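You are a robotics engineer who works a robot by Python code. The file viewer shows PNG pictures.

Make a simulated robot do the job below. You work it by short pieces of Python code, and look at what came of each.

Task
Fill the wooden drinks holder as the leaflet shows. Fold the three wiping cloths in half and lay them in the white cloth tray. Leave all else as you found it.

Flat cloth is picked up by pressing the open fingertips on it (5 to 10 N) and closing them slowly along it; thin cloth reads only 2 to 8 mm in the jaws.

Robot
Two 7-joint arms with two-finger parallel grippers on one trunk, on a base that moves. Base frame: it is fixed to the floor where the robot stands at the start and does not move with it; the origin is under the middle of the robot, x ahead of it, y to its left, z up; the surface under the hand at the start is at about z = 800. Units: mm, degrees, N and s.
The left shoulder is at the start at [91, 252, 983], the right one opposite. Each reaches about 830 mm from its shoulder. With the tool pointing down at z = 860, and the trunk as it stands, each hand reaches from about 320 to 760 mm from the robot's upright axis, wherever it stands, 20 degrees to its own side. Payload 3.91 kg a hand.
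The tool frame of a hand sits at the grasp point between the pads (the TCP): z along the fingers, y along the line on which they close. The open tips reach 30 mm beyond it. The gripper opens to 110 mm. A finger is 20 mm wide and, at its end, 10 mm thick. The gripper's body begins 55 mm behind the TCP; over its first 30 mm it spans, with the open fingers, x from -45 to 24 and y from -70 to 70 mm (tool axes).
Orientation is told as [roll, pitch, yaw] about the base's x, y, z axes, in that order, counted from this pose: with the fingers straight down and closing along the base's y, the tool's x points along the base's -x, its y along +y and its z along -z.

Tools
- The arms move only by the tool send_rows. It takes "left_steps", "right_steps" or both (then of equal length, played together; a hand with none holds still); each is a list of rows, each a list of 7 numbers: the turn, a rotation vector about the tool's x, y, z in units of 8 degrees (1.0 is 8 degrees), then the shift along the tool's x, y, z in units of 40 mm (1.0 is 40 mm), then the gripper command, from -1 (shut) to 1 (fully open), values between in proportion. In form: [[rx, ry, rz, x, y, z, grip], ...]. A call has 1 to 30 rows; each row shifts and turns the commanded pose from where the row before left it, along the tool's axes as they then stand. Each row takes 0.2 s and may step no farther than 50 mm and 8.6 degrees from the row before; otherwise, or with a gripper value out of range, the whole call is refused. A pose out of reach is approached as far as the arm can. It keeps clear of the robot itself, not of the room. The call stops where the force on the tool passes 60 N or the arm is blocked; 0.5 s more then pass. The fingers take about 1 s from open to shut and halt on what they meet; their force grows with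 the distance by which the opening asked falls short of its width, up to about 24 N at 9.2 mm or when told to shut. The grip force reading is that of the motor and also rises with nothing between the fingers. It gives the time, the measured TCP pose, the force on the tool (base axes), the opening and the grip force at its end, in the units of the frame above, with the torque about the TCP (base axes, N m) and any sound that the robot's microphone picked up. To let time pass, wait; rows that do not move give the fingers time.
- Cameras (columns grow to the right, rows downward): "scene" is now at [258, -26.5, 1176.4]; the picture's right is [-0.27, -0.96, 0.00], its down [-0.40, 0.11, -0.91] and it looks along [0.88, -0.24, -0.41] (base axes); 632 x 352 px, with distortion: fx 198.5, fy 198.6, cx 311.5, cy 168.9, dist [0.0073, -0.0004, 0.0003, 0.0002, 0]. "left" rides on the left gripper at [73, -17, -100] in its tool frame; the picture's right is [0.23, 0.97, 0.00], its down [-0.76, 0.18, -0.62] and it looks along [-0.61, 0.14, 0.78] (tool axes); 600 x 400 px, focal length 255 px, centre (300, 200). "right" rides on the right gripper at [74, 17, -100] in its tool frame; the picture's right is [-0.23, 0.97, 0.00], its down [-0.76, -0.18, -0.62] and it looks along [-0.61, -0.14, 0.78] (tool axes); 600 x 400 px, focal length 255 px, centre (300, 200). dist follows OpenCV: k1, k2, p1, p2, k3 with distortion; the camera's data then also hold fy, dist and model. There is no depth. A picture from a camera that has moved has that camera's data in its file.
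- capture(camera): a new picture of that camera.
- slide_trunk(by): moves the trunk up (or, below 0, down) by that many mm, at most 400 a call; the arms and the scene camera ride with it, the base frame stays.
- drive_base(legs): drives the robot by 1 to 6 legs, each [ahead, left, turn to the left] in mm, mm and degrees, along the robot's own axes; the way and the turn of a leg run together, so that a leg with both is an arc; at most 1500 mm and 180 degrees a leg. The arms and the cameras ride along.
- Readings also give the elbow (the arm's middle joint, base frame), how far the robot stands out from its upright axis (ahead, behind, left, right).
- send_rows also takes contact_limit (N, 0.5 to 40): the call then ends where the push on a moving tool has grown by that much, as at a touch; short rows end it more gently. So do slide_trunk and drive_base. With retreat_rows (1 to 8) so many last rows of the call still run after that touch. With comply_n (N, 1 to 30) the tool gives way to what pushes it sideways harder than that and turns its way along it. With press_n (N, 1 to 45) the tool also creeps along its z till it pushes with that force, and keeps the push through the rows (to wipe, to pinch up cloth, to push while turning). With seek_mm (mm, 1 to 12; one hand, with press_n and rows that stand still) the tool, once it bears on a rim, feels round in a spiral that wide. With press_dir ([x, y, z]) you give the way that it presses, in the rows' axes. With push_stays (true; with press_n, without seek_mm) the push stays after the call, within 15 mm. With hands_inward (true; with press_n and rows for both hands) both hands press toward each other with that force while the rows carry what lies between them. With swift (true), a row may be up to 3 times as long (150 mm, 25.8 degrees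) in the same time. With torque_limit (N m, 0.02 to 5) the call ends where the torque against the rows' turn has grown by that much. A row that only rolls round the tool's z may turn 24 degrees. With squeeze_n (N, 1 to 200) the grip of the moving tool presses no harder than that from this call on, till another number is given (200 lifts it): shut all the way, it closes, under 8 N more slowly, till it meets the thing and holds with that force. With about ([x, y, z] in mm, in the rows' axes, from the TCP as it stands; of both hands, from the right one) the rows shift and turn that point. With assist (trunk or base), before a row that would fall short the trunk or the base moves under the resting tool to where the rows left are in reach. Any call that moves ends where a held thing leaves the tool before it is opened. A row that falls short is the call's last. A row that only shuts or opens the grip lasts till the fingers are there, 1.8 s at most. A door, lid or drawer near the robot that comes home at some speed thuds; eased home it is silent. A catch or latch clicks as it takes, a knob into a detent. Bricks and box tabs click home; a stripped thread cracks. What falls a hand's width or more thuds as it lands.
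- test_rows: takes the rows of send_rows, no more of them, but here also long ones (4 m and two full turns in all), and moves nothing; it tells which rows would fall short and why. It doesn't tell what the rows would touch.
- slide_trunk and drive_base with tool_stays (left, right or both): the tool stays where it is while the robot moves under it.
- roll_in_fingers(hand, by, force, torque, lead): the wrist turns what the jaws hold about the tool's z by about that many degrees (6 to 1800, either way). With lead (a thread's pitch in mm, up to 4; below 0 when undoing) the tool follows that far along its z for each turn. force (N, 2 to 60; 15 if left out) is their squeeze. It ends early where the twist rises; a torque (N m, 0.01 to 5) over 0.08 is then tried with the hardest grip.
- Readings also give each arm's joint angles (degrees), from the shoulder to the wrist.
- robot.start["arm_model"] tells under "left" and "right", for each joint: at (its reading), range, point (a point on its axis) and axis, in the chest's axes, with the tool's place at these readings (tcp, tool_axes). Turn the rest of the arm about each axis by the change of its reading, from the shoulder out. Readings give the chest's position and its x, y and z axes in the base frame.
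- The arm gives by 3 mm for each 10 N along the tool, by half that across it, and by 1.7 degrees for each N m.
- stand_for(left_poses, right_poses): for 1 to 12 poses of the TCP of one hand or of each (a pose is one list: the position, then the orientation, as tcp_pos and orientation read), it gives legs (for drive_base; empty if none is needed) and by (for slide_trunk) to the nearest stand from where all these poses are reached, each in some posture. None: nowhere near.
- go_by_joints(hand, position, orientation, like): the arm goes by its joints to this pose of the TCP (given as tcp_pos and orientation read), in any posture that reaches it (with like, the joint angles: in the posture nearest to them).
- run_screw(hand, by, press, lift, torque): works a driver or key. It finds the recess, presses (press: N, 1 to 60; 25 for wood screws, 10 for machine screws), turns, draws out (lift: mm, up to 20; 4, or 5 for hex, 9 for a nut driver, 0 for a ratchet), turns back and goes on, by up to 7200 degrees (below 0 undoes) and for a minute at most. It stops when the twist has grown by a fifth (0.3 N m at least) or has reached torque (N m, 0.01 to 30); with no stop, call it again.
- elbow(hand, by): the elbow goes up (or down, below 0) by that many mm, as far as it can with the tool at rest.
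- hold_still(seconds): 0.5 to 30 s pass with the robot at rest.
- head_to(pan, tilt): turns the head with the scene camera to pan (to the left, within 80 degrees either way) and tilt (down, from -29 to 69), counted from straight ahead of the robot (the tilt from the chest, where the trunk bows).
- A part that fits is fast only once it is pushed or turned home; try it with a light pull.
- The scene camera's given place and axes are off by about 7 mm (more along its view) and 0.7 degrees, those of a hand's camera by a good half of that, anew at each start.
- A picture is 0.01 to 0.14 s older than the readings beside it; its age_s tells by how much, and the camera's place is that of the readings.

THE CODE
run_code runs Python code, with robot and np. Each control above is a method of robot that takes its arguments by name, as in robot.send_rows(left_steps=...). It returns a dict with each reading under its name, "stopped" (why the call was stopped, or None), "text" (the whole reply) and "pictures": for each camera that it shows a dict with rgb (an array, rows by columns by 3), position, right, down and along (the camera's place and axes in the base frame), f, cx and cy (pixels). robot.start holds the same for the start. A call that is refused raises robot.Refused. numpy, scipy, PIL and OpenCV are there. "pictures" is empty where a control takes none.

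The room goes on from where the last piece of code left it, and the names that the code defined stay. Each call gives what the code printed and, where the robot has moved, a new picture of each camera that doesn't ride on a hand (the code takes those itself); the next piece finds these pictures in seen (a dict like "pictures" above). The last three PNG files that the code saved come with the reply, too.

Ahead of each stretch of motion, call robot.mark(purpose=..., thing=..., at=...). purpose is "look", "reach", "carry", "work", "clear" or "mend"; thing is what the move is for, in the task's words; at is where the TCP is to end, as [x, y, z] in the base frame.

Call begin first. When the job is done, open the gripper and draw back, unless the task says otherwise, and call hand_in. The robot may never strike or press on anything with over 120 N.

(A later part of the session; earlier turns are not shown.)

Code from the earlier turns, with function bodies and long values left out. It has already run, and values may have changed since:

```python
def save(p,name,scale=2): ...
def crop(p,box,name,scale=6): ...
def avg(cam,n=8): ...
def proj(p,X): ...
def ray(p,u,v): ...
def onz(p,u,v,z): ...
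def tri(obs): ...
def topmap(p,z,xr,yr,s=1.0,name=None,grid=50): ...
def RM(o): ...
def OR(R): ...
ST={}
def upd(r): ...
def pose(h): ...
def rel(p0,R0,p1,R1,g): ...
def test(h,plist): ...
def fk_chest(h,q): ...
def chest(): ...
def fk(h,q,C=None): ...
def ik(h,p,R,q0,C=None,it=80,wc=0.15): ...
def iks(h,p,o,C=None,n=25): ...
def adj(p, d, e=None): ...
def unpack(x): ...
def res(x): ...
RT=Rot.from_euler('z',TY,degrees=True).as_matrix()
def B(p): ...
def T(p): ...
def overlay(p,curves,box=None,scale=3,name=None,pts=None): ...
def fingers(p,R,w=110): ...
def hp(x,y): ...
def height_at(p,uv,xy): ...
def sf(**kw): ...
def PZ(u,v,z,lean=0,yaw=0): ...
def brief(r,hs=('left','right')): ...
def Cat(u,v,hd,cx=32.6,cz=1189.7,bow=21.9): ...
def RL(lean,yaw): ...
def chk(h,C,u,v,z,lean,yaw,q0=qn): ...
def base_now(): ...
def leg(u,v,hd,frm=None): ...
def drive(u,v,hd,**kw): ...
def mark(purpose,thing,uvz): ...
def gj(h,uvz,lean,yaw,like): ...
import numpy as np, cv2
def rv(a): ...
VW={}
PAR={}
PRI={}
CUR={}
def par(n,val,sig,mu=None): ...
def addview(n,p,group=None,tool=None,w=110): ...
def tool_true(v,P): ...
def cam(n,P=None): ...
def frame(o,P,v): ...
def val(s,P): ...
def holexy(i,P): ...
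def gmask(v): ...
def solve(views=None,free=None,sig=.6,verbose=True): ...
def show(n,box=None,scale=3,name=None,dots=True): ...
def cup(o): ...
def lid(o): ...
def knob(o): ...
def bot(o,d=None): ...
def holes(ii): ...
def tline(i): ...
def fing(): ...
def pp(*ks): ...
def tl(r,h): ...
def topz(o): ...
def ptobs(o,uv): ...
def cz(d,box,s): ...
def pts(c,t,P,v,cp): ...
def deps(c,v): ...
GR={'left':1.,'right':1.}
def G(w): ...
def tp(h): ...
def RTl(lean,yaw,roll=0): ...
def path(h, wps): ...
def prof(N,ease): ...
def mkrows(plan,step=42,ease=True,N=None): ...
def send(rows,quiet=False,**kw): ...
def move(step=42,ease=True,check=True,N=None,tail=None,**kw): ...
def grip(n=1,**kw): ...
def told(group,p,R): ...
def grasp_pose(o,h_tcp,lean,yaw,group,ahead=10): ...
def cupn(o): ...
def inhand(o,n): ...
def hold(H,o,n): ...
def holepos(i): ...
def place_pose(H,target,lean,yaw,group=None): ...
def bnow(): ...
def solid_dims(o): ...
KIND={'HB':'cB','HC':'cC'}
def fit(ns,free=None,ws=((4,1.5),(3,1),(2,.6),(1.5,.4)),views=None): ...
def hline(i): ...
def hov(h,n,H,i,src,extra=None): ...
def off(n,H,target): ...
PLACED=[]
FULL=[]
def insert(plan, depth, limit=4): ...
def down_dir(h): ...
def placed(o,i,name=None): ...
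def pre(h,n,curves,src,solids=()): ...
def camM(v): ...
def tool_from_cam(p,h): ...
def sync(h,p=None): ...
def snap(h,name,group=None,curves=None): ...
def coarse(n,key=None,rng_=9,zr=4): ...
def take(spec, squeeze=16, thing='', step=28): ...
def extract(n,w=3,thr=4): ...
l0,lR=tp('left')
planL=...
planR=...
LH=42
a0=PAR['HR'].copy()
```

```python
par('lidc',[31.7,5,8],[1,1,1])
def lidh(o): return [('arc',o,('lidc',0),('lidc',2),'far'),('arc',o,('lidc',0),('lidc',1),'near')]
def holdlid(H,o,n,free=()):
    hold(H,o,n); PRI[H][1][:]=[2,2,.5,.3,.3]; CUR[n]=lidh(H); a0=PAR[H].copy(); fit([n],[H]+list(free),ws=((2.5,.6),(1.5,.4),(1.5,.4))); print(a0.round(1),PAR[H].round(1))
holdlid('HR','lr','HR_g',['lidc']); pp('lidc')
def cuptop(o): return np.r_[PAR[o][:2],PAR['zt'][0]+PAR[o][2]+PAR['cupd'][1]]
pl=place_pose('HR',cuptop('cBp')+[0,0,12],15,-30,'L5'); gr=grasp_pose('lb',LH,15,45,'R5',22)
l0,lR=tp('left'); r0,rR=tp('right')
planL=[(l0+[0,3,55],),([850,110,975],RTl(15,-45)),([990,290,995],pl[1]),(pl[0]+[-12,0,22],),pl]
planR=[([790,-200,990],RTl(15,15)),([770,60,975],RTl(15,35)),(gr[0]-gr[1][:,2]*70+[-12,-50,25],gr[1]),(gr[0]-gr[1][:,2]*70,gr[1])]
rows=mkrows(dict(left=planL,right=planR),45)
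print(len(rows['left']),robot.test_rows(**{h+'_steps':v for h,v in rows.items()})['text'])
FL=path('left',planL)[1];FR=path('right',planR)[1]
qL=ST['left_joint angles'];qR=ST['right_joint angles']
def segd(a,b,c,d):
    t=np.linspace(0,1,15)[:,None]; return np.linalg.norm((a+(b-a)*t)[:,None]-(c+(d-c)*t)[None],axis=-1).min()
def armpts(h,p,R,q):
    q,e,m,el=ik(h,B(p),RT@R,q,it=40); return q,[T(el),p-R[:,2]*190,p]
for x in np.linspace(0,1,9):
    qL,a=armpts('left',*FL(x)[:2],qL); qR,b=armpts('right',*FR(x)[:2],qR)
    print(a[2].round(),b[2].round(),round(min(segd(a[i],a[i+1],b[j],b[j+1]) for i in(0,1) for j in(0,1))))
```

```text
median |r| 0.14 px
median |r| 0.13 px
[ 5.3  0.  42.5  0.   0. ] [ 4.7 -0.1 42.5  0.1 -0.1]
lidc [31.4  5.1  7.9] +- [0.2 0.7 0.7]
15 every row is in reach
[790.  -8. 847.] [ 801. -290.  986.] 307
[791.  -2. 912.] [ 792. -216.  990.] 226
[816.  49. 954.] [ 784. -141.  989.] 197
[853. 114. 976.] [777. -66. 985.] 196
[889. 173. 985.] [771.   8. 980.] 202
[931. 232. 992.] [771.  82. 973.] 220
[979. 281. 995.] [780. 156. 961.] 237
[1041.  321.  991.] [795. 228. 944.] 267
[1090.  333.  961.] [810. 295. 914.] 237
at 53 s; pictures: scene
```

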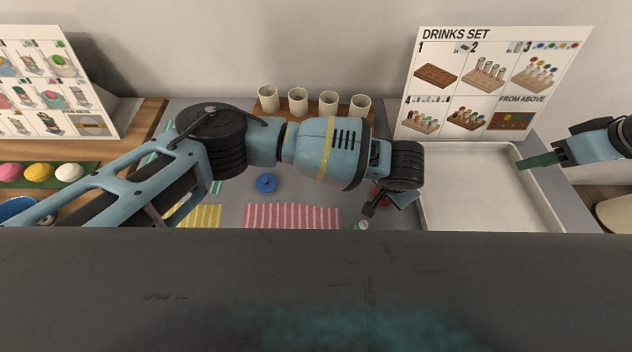

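```python
mark('carry','red lid onto the leftmost cup',pl[0]-[0,0,17])
move(left=planL,right=planR,step=45)
def cupv(o): return [('arc',o,('cupd',2),('cupd',1),'all'),('arc',o,('cupd',0),('cupd',1),'far'),('side',o,('cupd',0),26.,('cupd',1),1),('side',o,('cupd',0),26.,('cupd',1),-1)]
LIDDED=[]
def hovlid(h,n,H,src):
    hov(h,n,H,None,src); CUR[n]=lidh(H)+holes([4,5,6,7])+[hline(0),hline(1),hline(3)]
    for o in PLACED:
        if o[0]=='c': CUR[n]+=cupv(o)[2:] if o in LIDDED else cupv(o)
hovlid('left','L9','HR','L5')
pre('right','R9',lidh('lb')+knob('lb')+holes([4,5,6,7])+fing(),'R5',PLACED)
print(coarse('L9',None,4,2),coarse('R9'))
fit(['L9'],['e_L9','HR']+PLACED,ws=((2,.8),(1.5,.4),(1.5,.4))); fit(['R9'],['e_R9'],ws=((2,.8),(1.5,.4),(1.5,.4)))
off('L9','HR',cuptop('cBp')); pp('e_L9','e_R9','HR',*PLACED); print([holepos(i).round(1) for i in FULL])
show('L9',(0,0,500,280),3,'a.png');show('R9',None,2,'b.png')
```

```text
t=56.4 stopped=None
 left T[1090.3  332.8  961.5] o[ -0.1 -14.7 -29.8] F[ 0.4 -0.2 -0.4] M[ 0.05  0.06 -0.01] w=16.5 gf=14.3 q=[104  21 -81  61  78 -77   9]
 right T[811.4 293.9 914.6] o[  0.3 -15.2  43.9] F[-0.9 -1.6  0.2] M[ 0.2  -0.13  0.04] w=42.6 gf=0.1 q=[ 92   1 -86 100  59 -88  53]
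 base T[423. 180.] hd -0.1
 left joints allow a turn about the tool's z of: [180.0, -160.0]
 right joints allow a turn about the tool's z of: [150.0, -230.0]
[-1.75  0.5   2.  ] [ 1.5   2.25 -2.  ]
median |r| 0.14 px
median |r| 0.13 px
median |r| 0.37 px
median |r| 0.36 px
L9 held-target [-0.13 -0.9  12.82] tilt [-0.07  0.07]
e_L9 [-1.29 -2.93 -2.68  0.13  0.11 -0.22] +- [0.4 0.2 0.4 0.1 0.1 0.1]
e_R9 [-4.06  2.63  1.56 -0.12  0.13  0.61] +- [0.2 0.4 0.4 0.1 0.1 0.1]
HR [ 4.7 -0.5 42.5 -0.1  0.1] +- [0.1 0.1 0.3 0.2 0.3]
cBp [1094.2  327.1   12. ] +- [0.4 0.1 0.5]
cCp [1067.9  135.9   13. ] +- [0.4 0.4 0.5]
cAp [1079.7  231.5   12.8] +- [0.3 0.2 0.4]
cDp [1053.3   41.1   12.3] +- [0.5 1.  1. ]
[array([1093.7,  326.9,  840.6]), array([1066.6,  136.5,  840.6]), array([1080.1,  231.7,  840.6]), array([1053. ,   41.3,  840.6])]
at 56 s; pictures: scene, a.png, b.png
```

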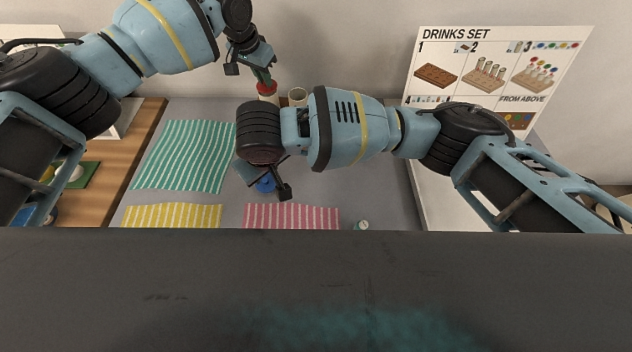

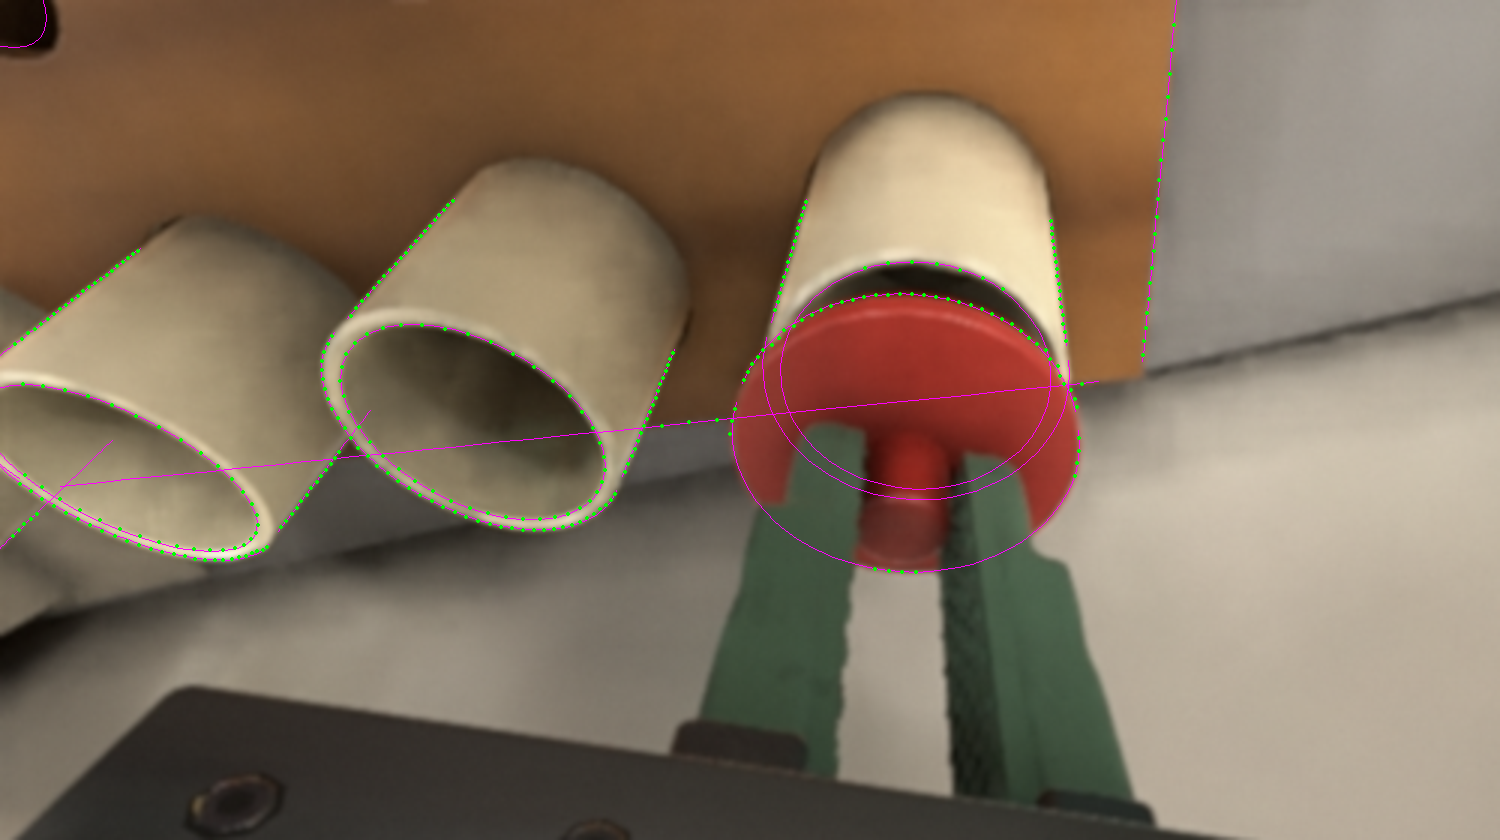

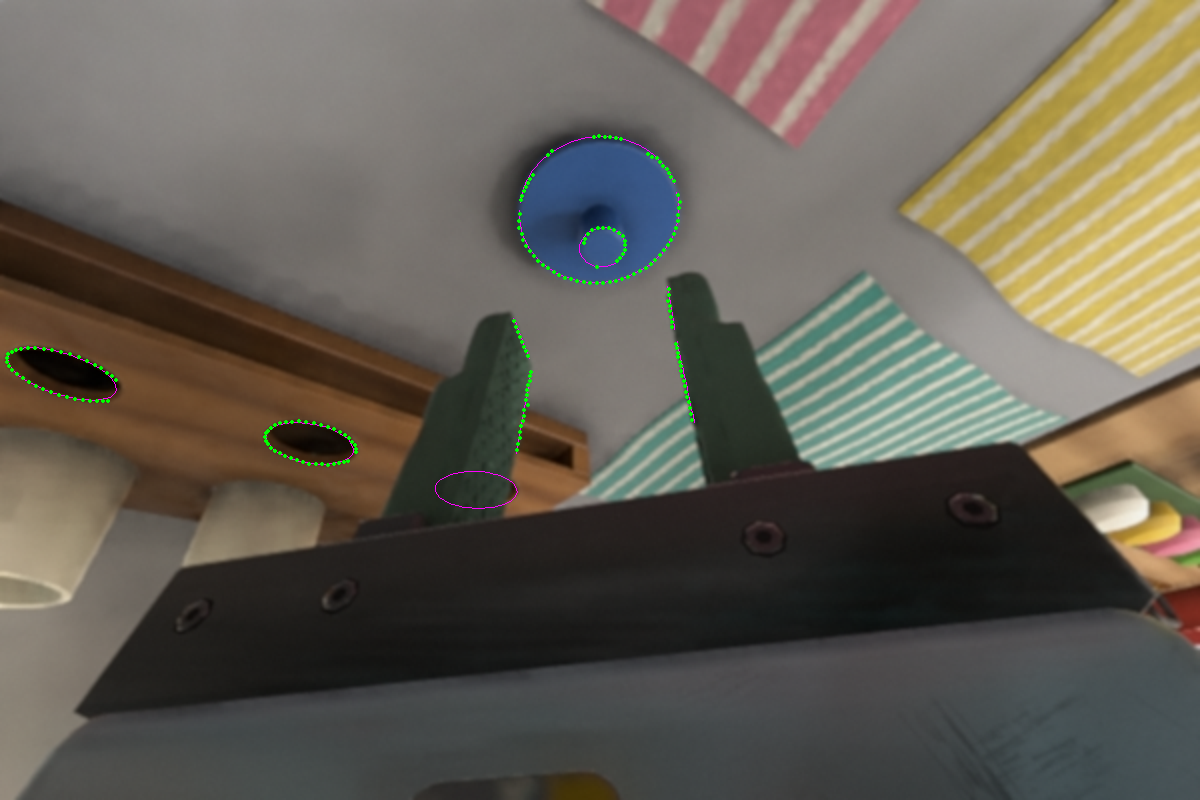

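```python
def insert(plan,depth,limit=4,st=5):
    rows={}
    for h,o in plan.items():
        p,R=tp(h); d=[np.array([-o[0],-o[1],-(o[2]-3)])]; rest=depth+3; n=int(np.ceil(rest/st))
        d+=[np.array([0,0,-rest/n])]*n
        rows[h]=[[0,0,0]+[float(a) for a in R.T@x/40]+[GR[h]] for x in d]
    z0={h:tp(h)[0][2] for h in plan}
    r=send(rows,contact_limit=limit)
    for h,o in plan.items(): print(h,'depth',round(z0[h]-tp(h)[0][2]-o[2],1))
    return r
insert(dict(left=off('L9','HR',cuptop('cBp'))),9,3.5,3)
hovlid('left','L10','HR','L9'); fit(['L10'],['e_L10','HR'],ws=((2,.8),(1.5,.4)));off('L10','HR',cuptop('cBp'))
show('L10',(100,0,450,280),4,'a.png')
```

```text
L9 held-target [-0.13 -0.9  12.82] tilt [-0.07  0.07]
t=58.1 stopped=stopped in row 5 (left hand): the force on the tool changed by as much as was asked; the commanded pose now lies on the row's line, as far along as the tool got
 left T[1091.1  333.1  946.5] o[ -0.1 -14.7 -29.7] F[-0.   0.3 -0.1] M[-0.06 -0.05  0.  ] w=16.5 gf=14.1 q=[102  21 -81  60  77 -76   9]
 base T[423. 180.] hd -0.1
 left joints allow a turn about the tool's z of: [180.0, -170.0]
 stopped in row 5 (left hand): the force on the tool changed by as much as was asked; the commanded pose now lies on the row's line, as far along as the tool got
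left depth 2.1
median |r| 0.22 px
L10 held-target [ 0.77 -0.76 -2.14] tilt [0.02 0.04]
at 58 s; pictures: scene, a.png
```

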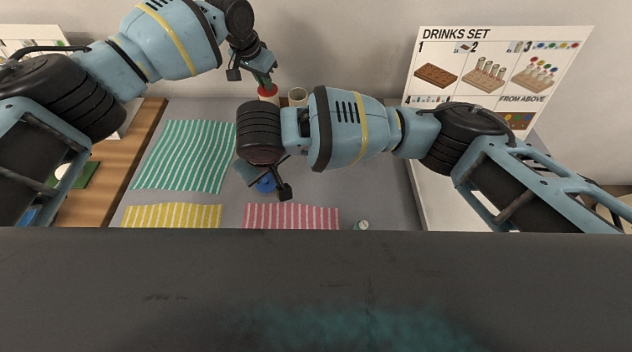

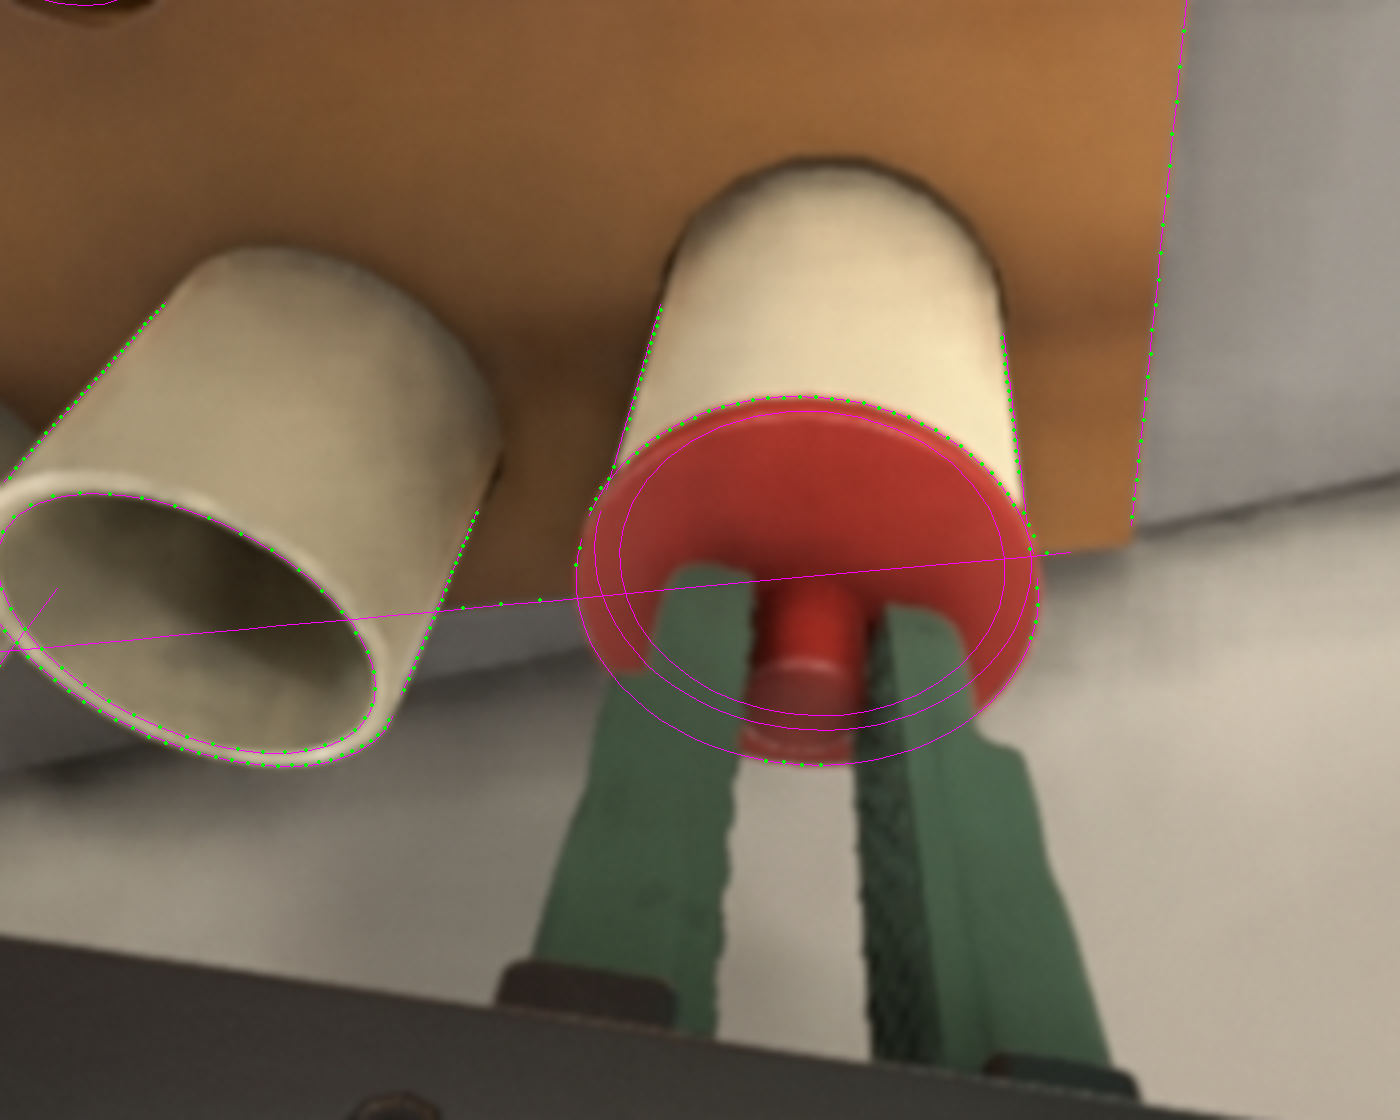

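```python
z0=tp('left')[0].copy()
send({'left':[[0]*6+[-1]]*4},press_n=7,press_dir=down_dir('left'))
print(tp('left')[0]-z0)
hovlid('left','L11','HR','L10'); fit(['L11'],['e_L11','HR'],ws=((2,.8),(1.5,.4)));off('L11','HR',cuptop('cBp')); pp('HR')
show('L11',(200,0,400,240),5,'a.png',False)
snap('scene','S6'); crop(VW['S6'],(245,60,325,125),'b.png',12)
```

```text
t=59.1 stopped=None
 left T[1091.2  333.   946.4] o[  0.  -14.9 -29.7] F[-0.9  0.9  7.4] M[-0.01 -0.07  0.01] w=16.5 gf=14.1 q=[102  21 -81  60  77 -76   9]
 base T[423. 180.] hd -0.1
 left_mean force: [-0.42, 0.87, 5.76]
 right_mean force: [-1.57, -1.15, 0.04]
 left joints allow a turn about the tool's z of: [180.0, -170.0]
[ 0.07118858  0.01156709 -0.00658758]
median |r| 0.22 px
L11 held-target [ 0.97 -0.91 -2.33] tilt [-0.02  0.02]
HR [ 4.3 -0.4 42.6  0.1  0.2] +- [0.1 0.1 0.3 0.2 0.3]
at 59 s; pictures: scene, a.png, b.png
```

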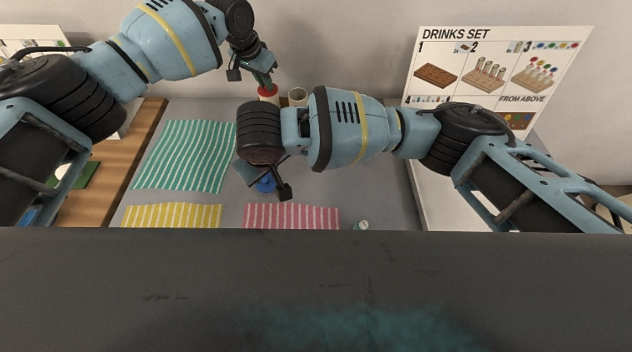

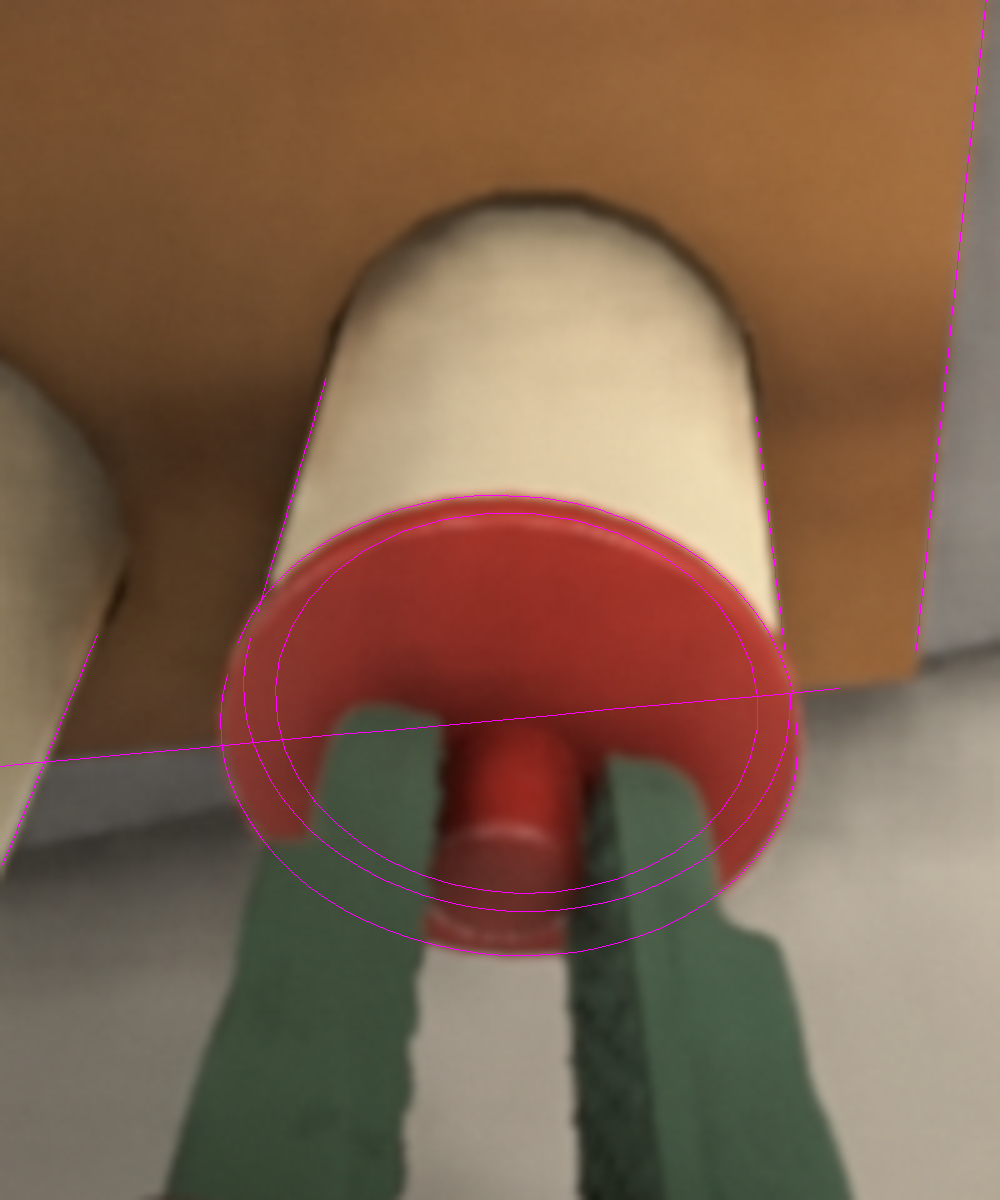

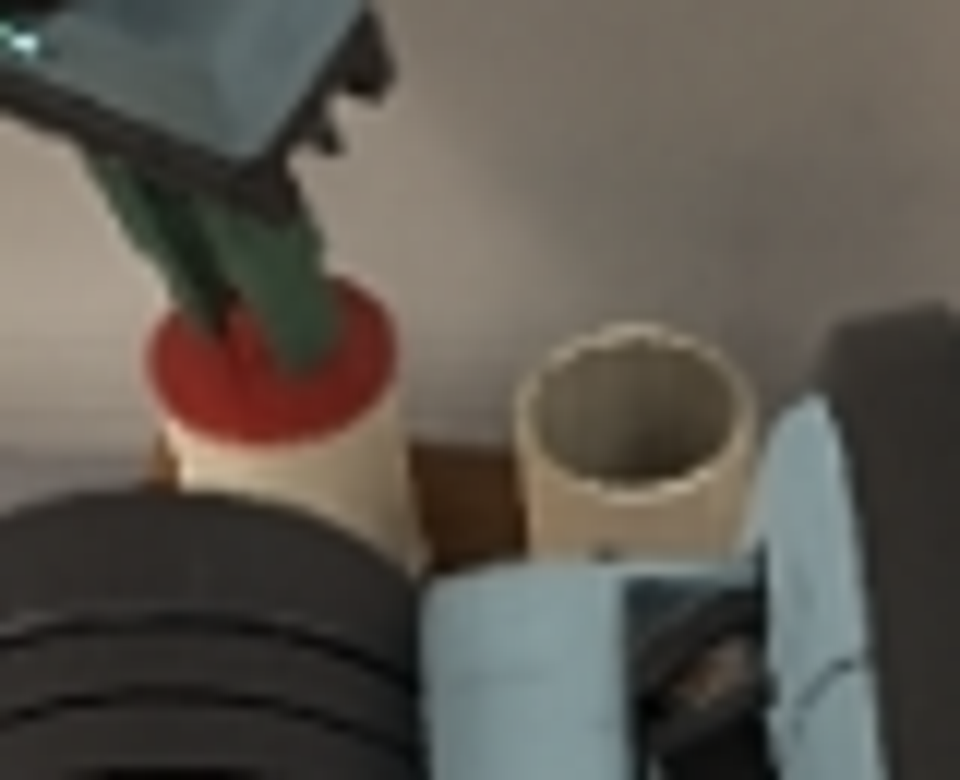

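```python
LIDDED.append('cBp')
mark('clear','red lid',tp('left')[0]+[0,0,50])
grip(left=G(42))
fit(['R9'],['e_R9','lb'],ws=((1.5,.4),)); pp('e_R9','lb')
gr=grasp_pose('lb',LH,15,45,'R9',22); l0,lR=tp('left')
mark('reach','blue lid',gr[0])
move(left=[(l0+[-6,4,30],),(l0+[-35,20,50],)],right=[(gr[0]-gr[1][:,2]*35,gr[1]),gr],step=24)
grip(right=-1,squeeze_n=16)
snap('right','HBl_g','R9'); KIND['HBl']='lb'; holdlid('HBl','lb','HBl_g'); show('HBl_g',(200,50,400,250),4,'b.png')
snap('left','L12'); crop(VW['L12'],(150,40,450,280),'a.png',4)
```

```text
t=60.1 stopped=None
 left T[1092.2  333.   946.6] o[ -0.1 -14.8 -29.7] F[-0.1  0.2 -0.3] M[-0.02 -0.02  0.  ] w=42.3 gf=0.0 q=[102  21 -81  60  77 -76   9]
 base T[423. 180.] hd -0.1
 left_mean force: [-0.25, 0.41, -0.2]
 right_mean force: [-1.31, -1.13, -0.02]
 left joints allow a turn about the tool's z of: [180.0, -170.0]
median |r| 0.25 px
e_R9 [-0.88  3.2   1.47 -0.07  0.4   0.17] +- [0.8 1.  0.5 0.1 0.2 0.3]
lb [826.8 316.7] +- [0.7 0.8]
t=61.6 stopped=None
 left T[1055.9  353.4  991.9] o[ -0.1 -14.9 -29.8] F[-0.3  0.4 -0.2] M[-0.07 -0.04  0.  ] w=42.3 gf=0.0 q=[104  30 -79  75  78 -81  15]
 right T[823.5 309.7 845.4] o[  0.1 -15.4  44.8] F[-0.9 -1.6  0. ] M[ 0.22 -0.14  0.04] w=42.6 gf=0.0 q=[ 86  -1 -90  91  53 -80  48]
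 base T[423. 180.] hd -0.1
 left joints allow a turn about the tool's z of: [180.0, -160.0]
 right joints allow a turn about the tool's z of: [150.0, -230.0]
t=63.0 stopped=None
 right T[823.5 309.  845.2] o[  0.  -15.4  44.8] F[-1.  -1.7  0. ] M[ 0.19 -0.16  0.04] w=16.5 gf=13.9 q=[ 86  -1 -90  91  53 -80  48]
 base T[423. 180.] hd -0.1
 left_mean force: [0.16, 0.21, -0.14]
 right_mean force: [-1.66, -1.18, -0.08]
 right joints allow a turn about the tool's z of: [150.0, -230.0]
median |r| 0.10 px
median |r| 0.12 px
[ 5.   0.  42.3  0.   0. ] [ 5.2 -0.1 42.4 -0.2  0.1]
at 63 s; pictures: scene, b.png, a.png
```

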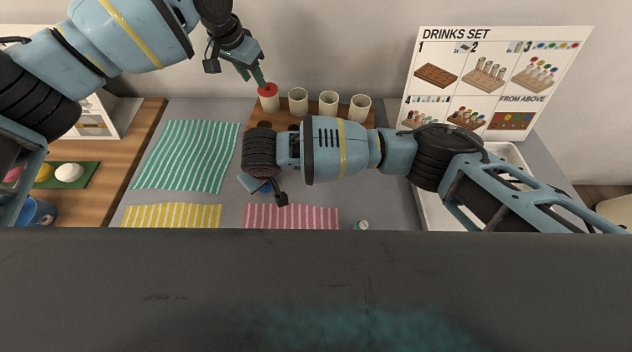

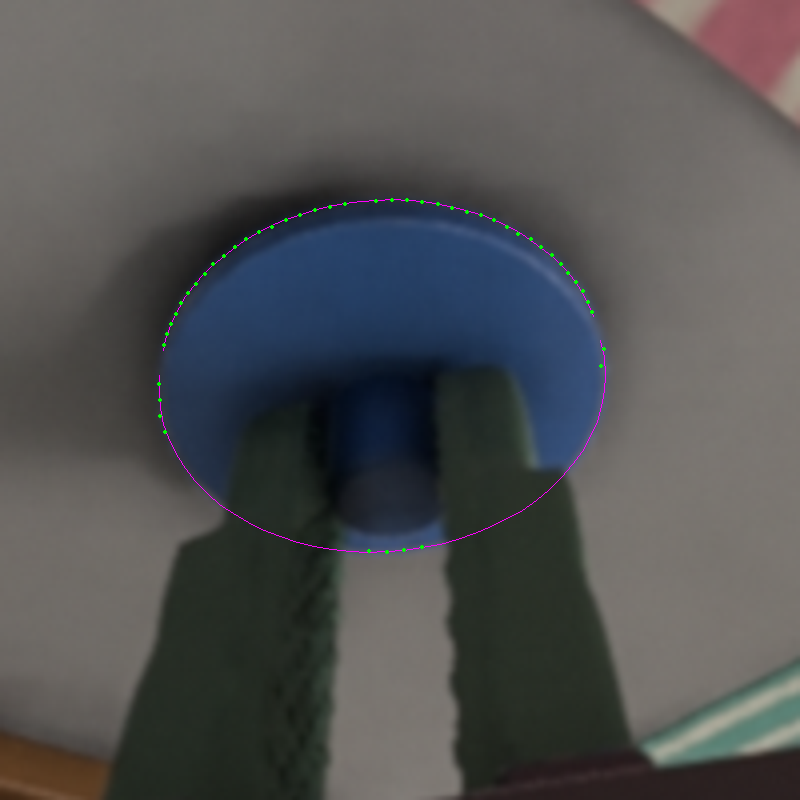

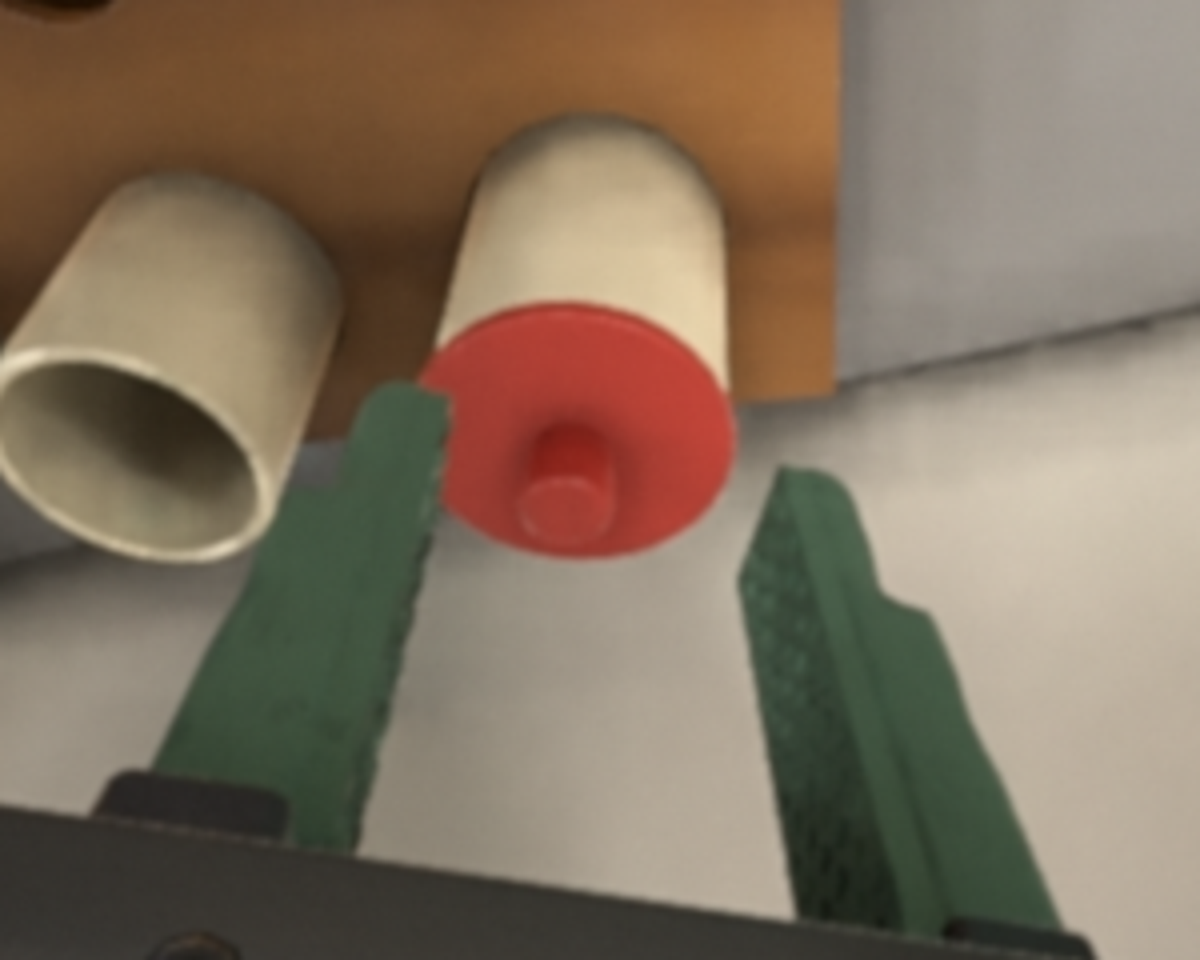

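```python
PS=np.array([185,-110,0.]); sh=bnow()-PS
gl=grasp_pose('ly',LH,15,-30,'L1',22); readyL=(gl[0]-gl[1][:,2]*100+sh,gl[1])
pr=place_pose('HBl',cuptop('cDp')+[0,0,10],15,15,'R7'); r0,rR=tp('right'); l0,lR=tp('left')
planR=[(r0+[0,-4,55],),([860,190,970],RTl(15,35)),([970,60,992],pr[1]),(pr[0]+[-12,0,22],),pr]
planL=[([1010,400,1000],),([900,380,985],),readyL]
FL=path('left',planL)[1];FR=path('right',planR)[1]
def gaps(planL,planR):
    FL=path('left',planL)[1];FR=path('right',planR)[1]; qL=ST['left_joint angles'];qR=ST['right_joint angles']; out=[]
    for x in np.linspace(0,1,11):
        qL,a=armpts('left',*FL(x)[:2],qL); qR,b=armpts('right',*FR(x)[:2],qR)
        out.append(round(min(segd(a[i],a[i+1],b[j],b[j+1]) for i in(0,1) for j in(0,1))))
    return out
g=gaps(planL,planR); print(g); assert min(g)>180
mark('carry','blue lid onto the rightmost cup',pr[0]-[0,0,13])
move(left=planL,right=planR,step=42)
hovlid('right','R10','HBl','R7'); print(coarse('R10',None,4,2))
fit(['R10'],['e_R10','HBl','cDp','cCp'],ws=((2,.8),(1.5,.4),(1.5,.4)))
o=off('R10','HBl',cuptop('cDp')); pp('e_R10','HBl','cDp','cCp')
show('R10',(100,0,600,280),3,'a.png')
```

```text
[264, 245, 228, 216, 219, 231, 258, 287, 310, 336, 340]
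t=66.1 stopped=None
 left T[814.8 281.8 945.2] o[ -0.5 -14.9 -29.6] F[-0.1 -0.  -0.2] M[-0.01 -0.02 -0.01] w=42.3 gf=0.0 q=[ 96  38 -84 129  65 -87  60]
 right T[1048.8   34.9  959. ] o[  0.2 -15.6  14.3] F[-0.4  0.1 -0.2] M[-0.01 -0.04 -0.01] w=16.2 gf=13.8 q=[ 98  26 -74  78  66 -84  35]
 base T[423. 180.] hd -0.1
 left joints allow a turn about the tool's z of: [240.0, -130.0]
 right joints allow a turn about the tool's z of: [180.0, -210.0]
[-1.   0.5  0. ]
median |r| 0.14 px
median |r| 0.13 px
R10 held-target [ 1.    0.43 12.25] tilt [-0.45  0.26]
e_R10 [-0.73  4.6  -2.07 -0.19 -0.04  0.53] +- [0.3 0.2 0.2 0.1 0.1 0.1]
HBl [ 5.3 -0.2 42.5 -0.1  0. ] +- [0.1 0.1 0.3 0.3 0.2]
cDp [1053.4   40.8   10.8] +- [0.3 0.1 0.4]
cCp [1068.2  136.3   12.2] +- [0.2 0.2 0.2]
at 66 s; pictures: scene, a.png
```

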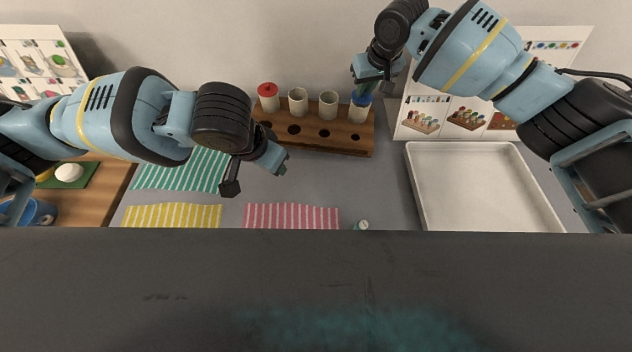

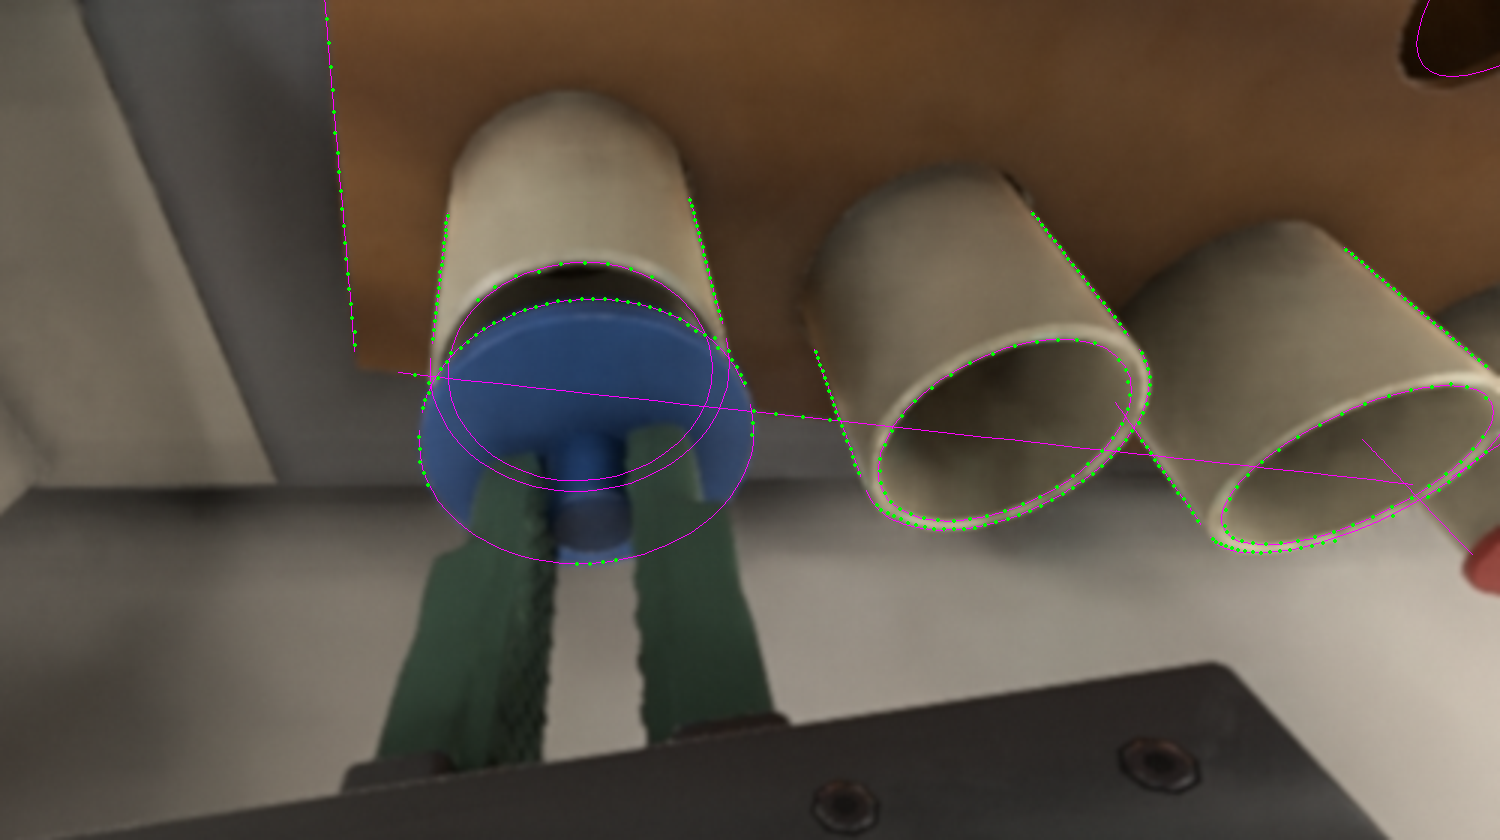

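```python
for o in PLACED: PAR[o][2]=12.7; PRI[o][0][2]=12.7; PRI[o][1][2]=.1
fit(['R10'],['e_R10','HBl','cDp','cCp','cAp'],ws=((1.5,.4),(1.5,.4)))
o=off('R10','HBl',cuptop('cDp')); pp('e_R10','HBl','cDp','cCp')
assert np.abs(o[:2]).max()<2.5
insert(dict(right=o),8,3.5,3)
hovlid('right','R11','HBl','R10'); fit(['R11'],['e_R11','HBl'],ws=((2,.8),(1.5,.4)));off('R11','HBl',cuptop('cDp'))
show('R11',(200,0,400,240),5,'a.png',False)
```

```text
median |r| 0.15 px
median |r| 0.14 px
R10 held-target [ 0.88  0.44 10.81] tilt [-0.5   0.31]
e_R10 [-1.1   4.84 -1.62 -0.24 -0.08  0.69] +- [0.3 0.2 0.3 0.1 0.1 0.1]
HBl [ 5.3 -0.2 42.4 -0.1  0. ] +- [0.1 0.1 0.3 0.3 0.2]
cDp [1053.1   41.    12.7] +- [0.3 0.2 0.1]
cCp [1067.5  136.5   12.7] +- [0.2 0.2 0.1]
t=67.8 stopped=stopped in row 5 (right hand): the force on the tool changed by as much as was asked; the commanded pose now lies on the row's line, as far along as the tool got
 right T[1048.    35.3  945.4] o[  0.2 -15.4  14.3] F[-0.1 -0.3  0.2] M[ 0.01 -0.01  0.  ] w=16.2 gf=14.0 q=[ 96  26 -74  77  66 -83  35]
 base T[423. 180.] hd -0.1
 right joints allow a turn about the tool's z of: [180.0, -210.0]
 stopped in row 5 (right hand): the force on the tool changed by as much as was asked; the commanded pose now lies on the row's line, as far along as the tool got
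right depth 2.8
median |r| 0.20 px
R11 held-target [-0.43  0.56 -2.25] tilt [-0.22  0.19]
at 68 s; pictures: scene, a.png
```

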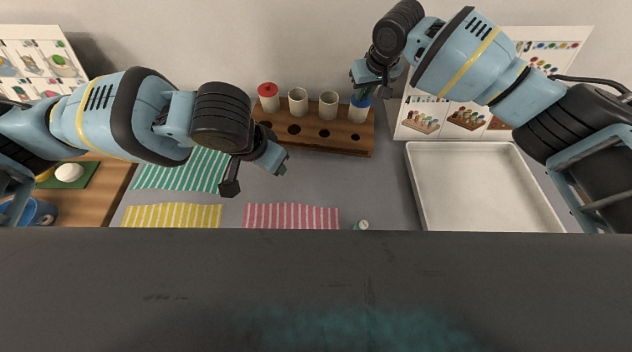

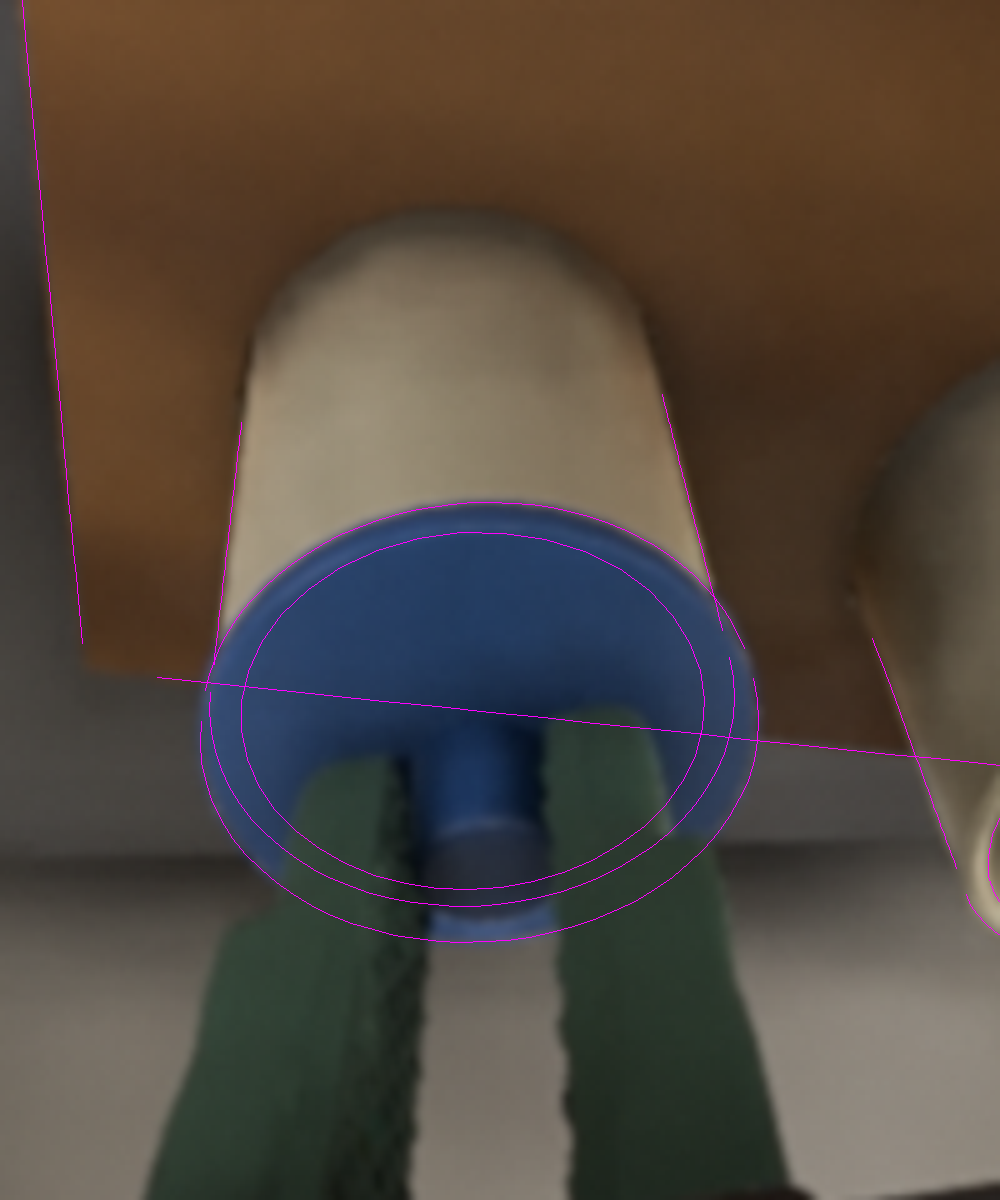

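```python
LIDDED.append('cDp')
mark('clear','blue lid',tp('right')[0]+[0,0,40])
grip(right=G(42))
gr=grasp_pose('lg',LH,15,15,'R1',22); readyR=(gr[0]-gr[1][:,2]*100+sh,gr[1]); r0,rR=tp('right')
mark('reach','yellow and green lids',gr[0]-gr[1][:,2]*100)
move(right=[(r0+[-8,0,30],),(r0+[-70,-20,42],),([870,-75,970],),readyR],step=45)
snap('right','R12'); 
drive(185,-110,0)
pre('left','L13',lidh('ly')+knob('ly')+bot('white')+bot('teal')+lid('lr')[:0]+fing(),'L1'); pre('right','R13',lidh('lg')+knob('lg')+bot('soy')+fing(),'R1')
for n in('L13','R13'): print(coarse(n))
fit(['L13','R13'],['e_L13','e_R13'],ws=((2,.8),(1.5,.4))); fit(['L13','R13'],['e_L13','e_R13','ly','lg'],ws=((1.5,.4),))
pp('e_L13','e_R13','ly','lg'); show('L13',None,2,'a.png');show('R13',None,2,'b.png')
snap('scene','S7'); crop(VW['S7'],(160,25,310,115),'c.png',8)
```

```text
t=68.6 stopped=None
 right T[1048.    35.3  945.4] o[  0.2 -15.4  14.3] F[-0.1 -0.1 -0.1] M[ 0.02 -0.01  0.  ] w=42.3 gf=0.1 q=[ 96  26 -74  77  66 -83  35]
 base T[423. 180.] hd -0.1
 left_mean force: [-0.31, -0.16, 0.07]
 right_mean force: [-0.14, -0.13, 0.11]
 right joints allow a turn about the tool's z of: [180.0, -210.0]
t=71.0 stopped=None
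 right T[ 781.5 -156.8  943.6] o[  0.3 -15.3  14.8] F[ 0.1 -0.3 -0.1] M[0.03 0.03 0.01] w=42.3 gf=0.0 q=[ 79  84 -68 138  70 -73  41]
 base T[423. 180.] hd -0.1
 right joints allow a turn about the tool's z of: [130.0, -210.0]
t=74.5 stopped=None
 left T[577.4  -9.9 945.5] o[ -0.5 -14.9 -29.8] F[-0.3 -0.3 -0.2] M[ 0.03 -0.03  0.01] w=42.3 gf=0.0 q=[ 96  38 -84 129  65 -87  60]
 right T[ 543.5 -448.6  943.4] o[  0.3 -15.2  14.6] F[-0.1 -0.   0.1] M[-0.01 -0.    0.01] w=42.3 gf=0.1 q=[ 79  84 -68 138  70 -73  41]
 base T[ 185. -106.] hd -0.2
[0.75 1.5  0.  ]
[ 3.    0.75 -4.  ]
median |r| 0.37 px
median |r| 0.37 px
e_L13 [-4.61 -2.88 -0.48  0.33 -0.11 -0.06] +- [0.3 0.5 0.2 0.2 0.1 0.1]
e_R13 [-3.24  4.61  2.85 -0.41 -0.23  0.1 ] +- [0.9 0.6 0.4 0.2 0.2 0.3]
ly [599.3 -25.1] +- [0.2 0.2]
lg [ 574.4 -431.4] +- [0.8 0.3]
at 74 s; pictures: scene, a.png, b.png, c.png
```

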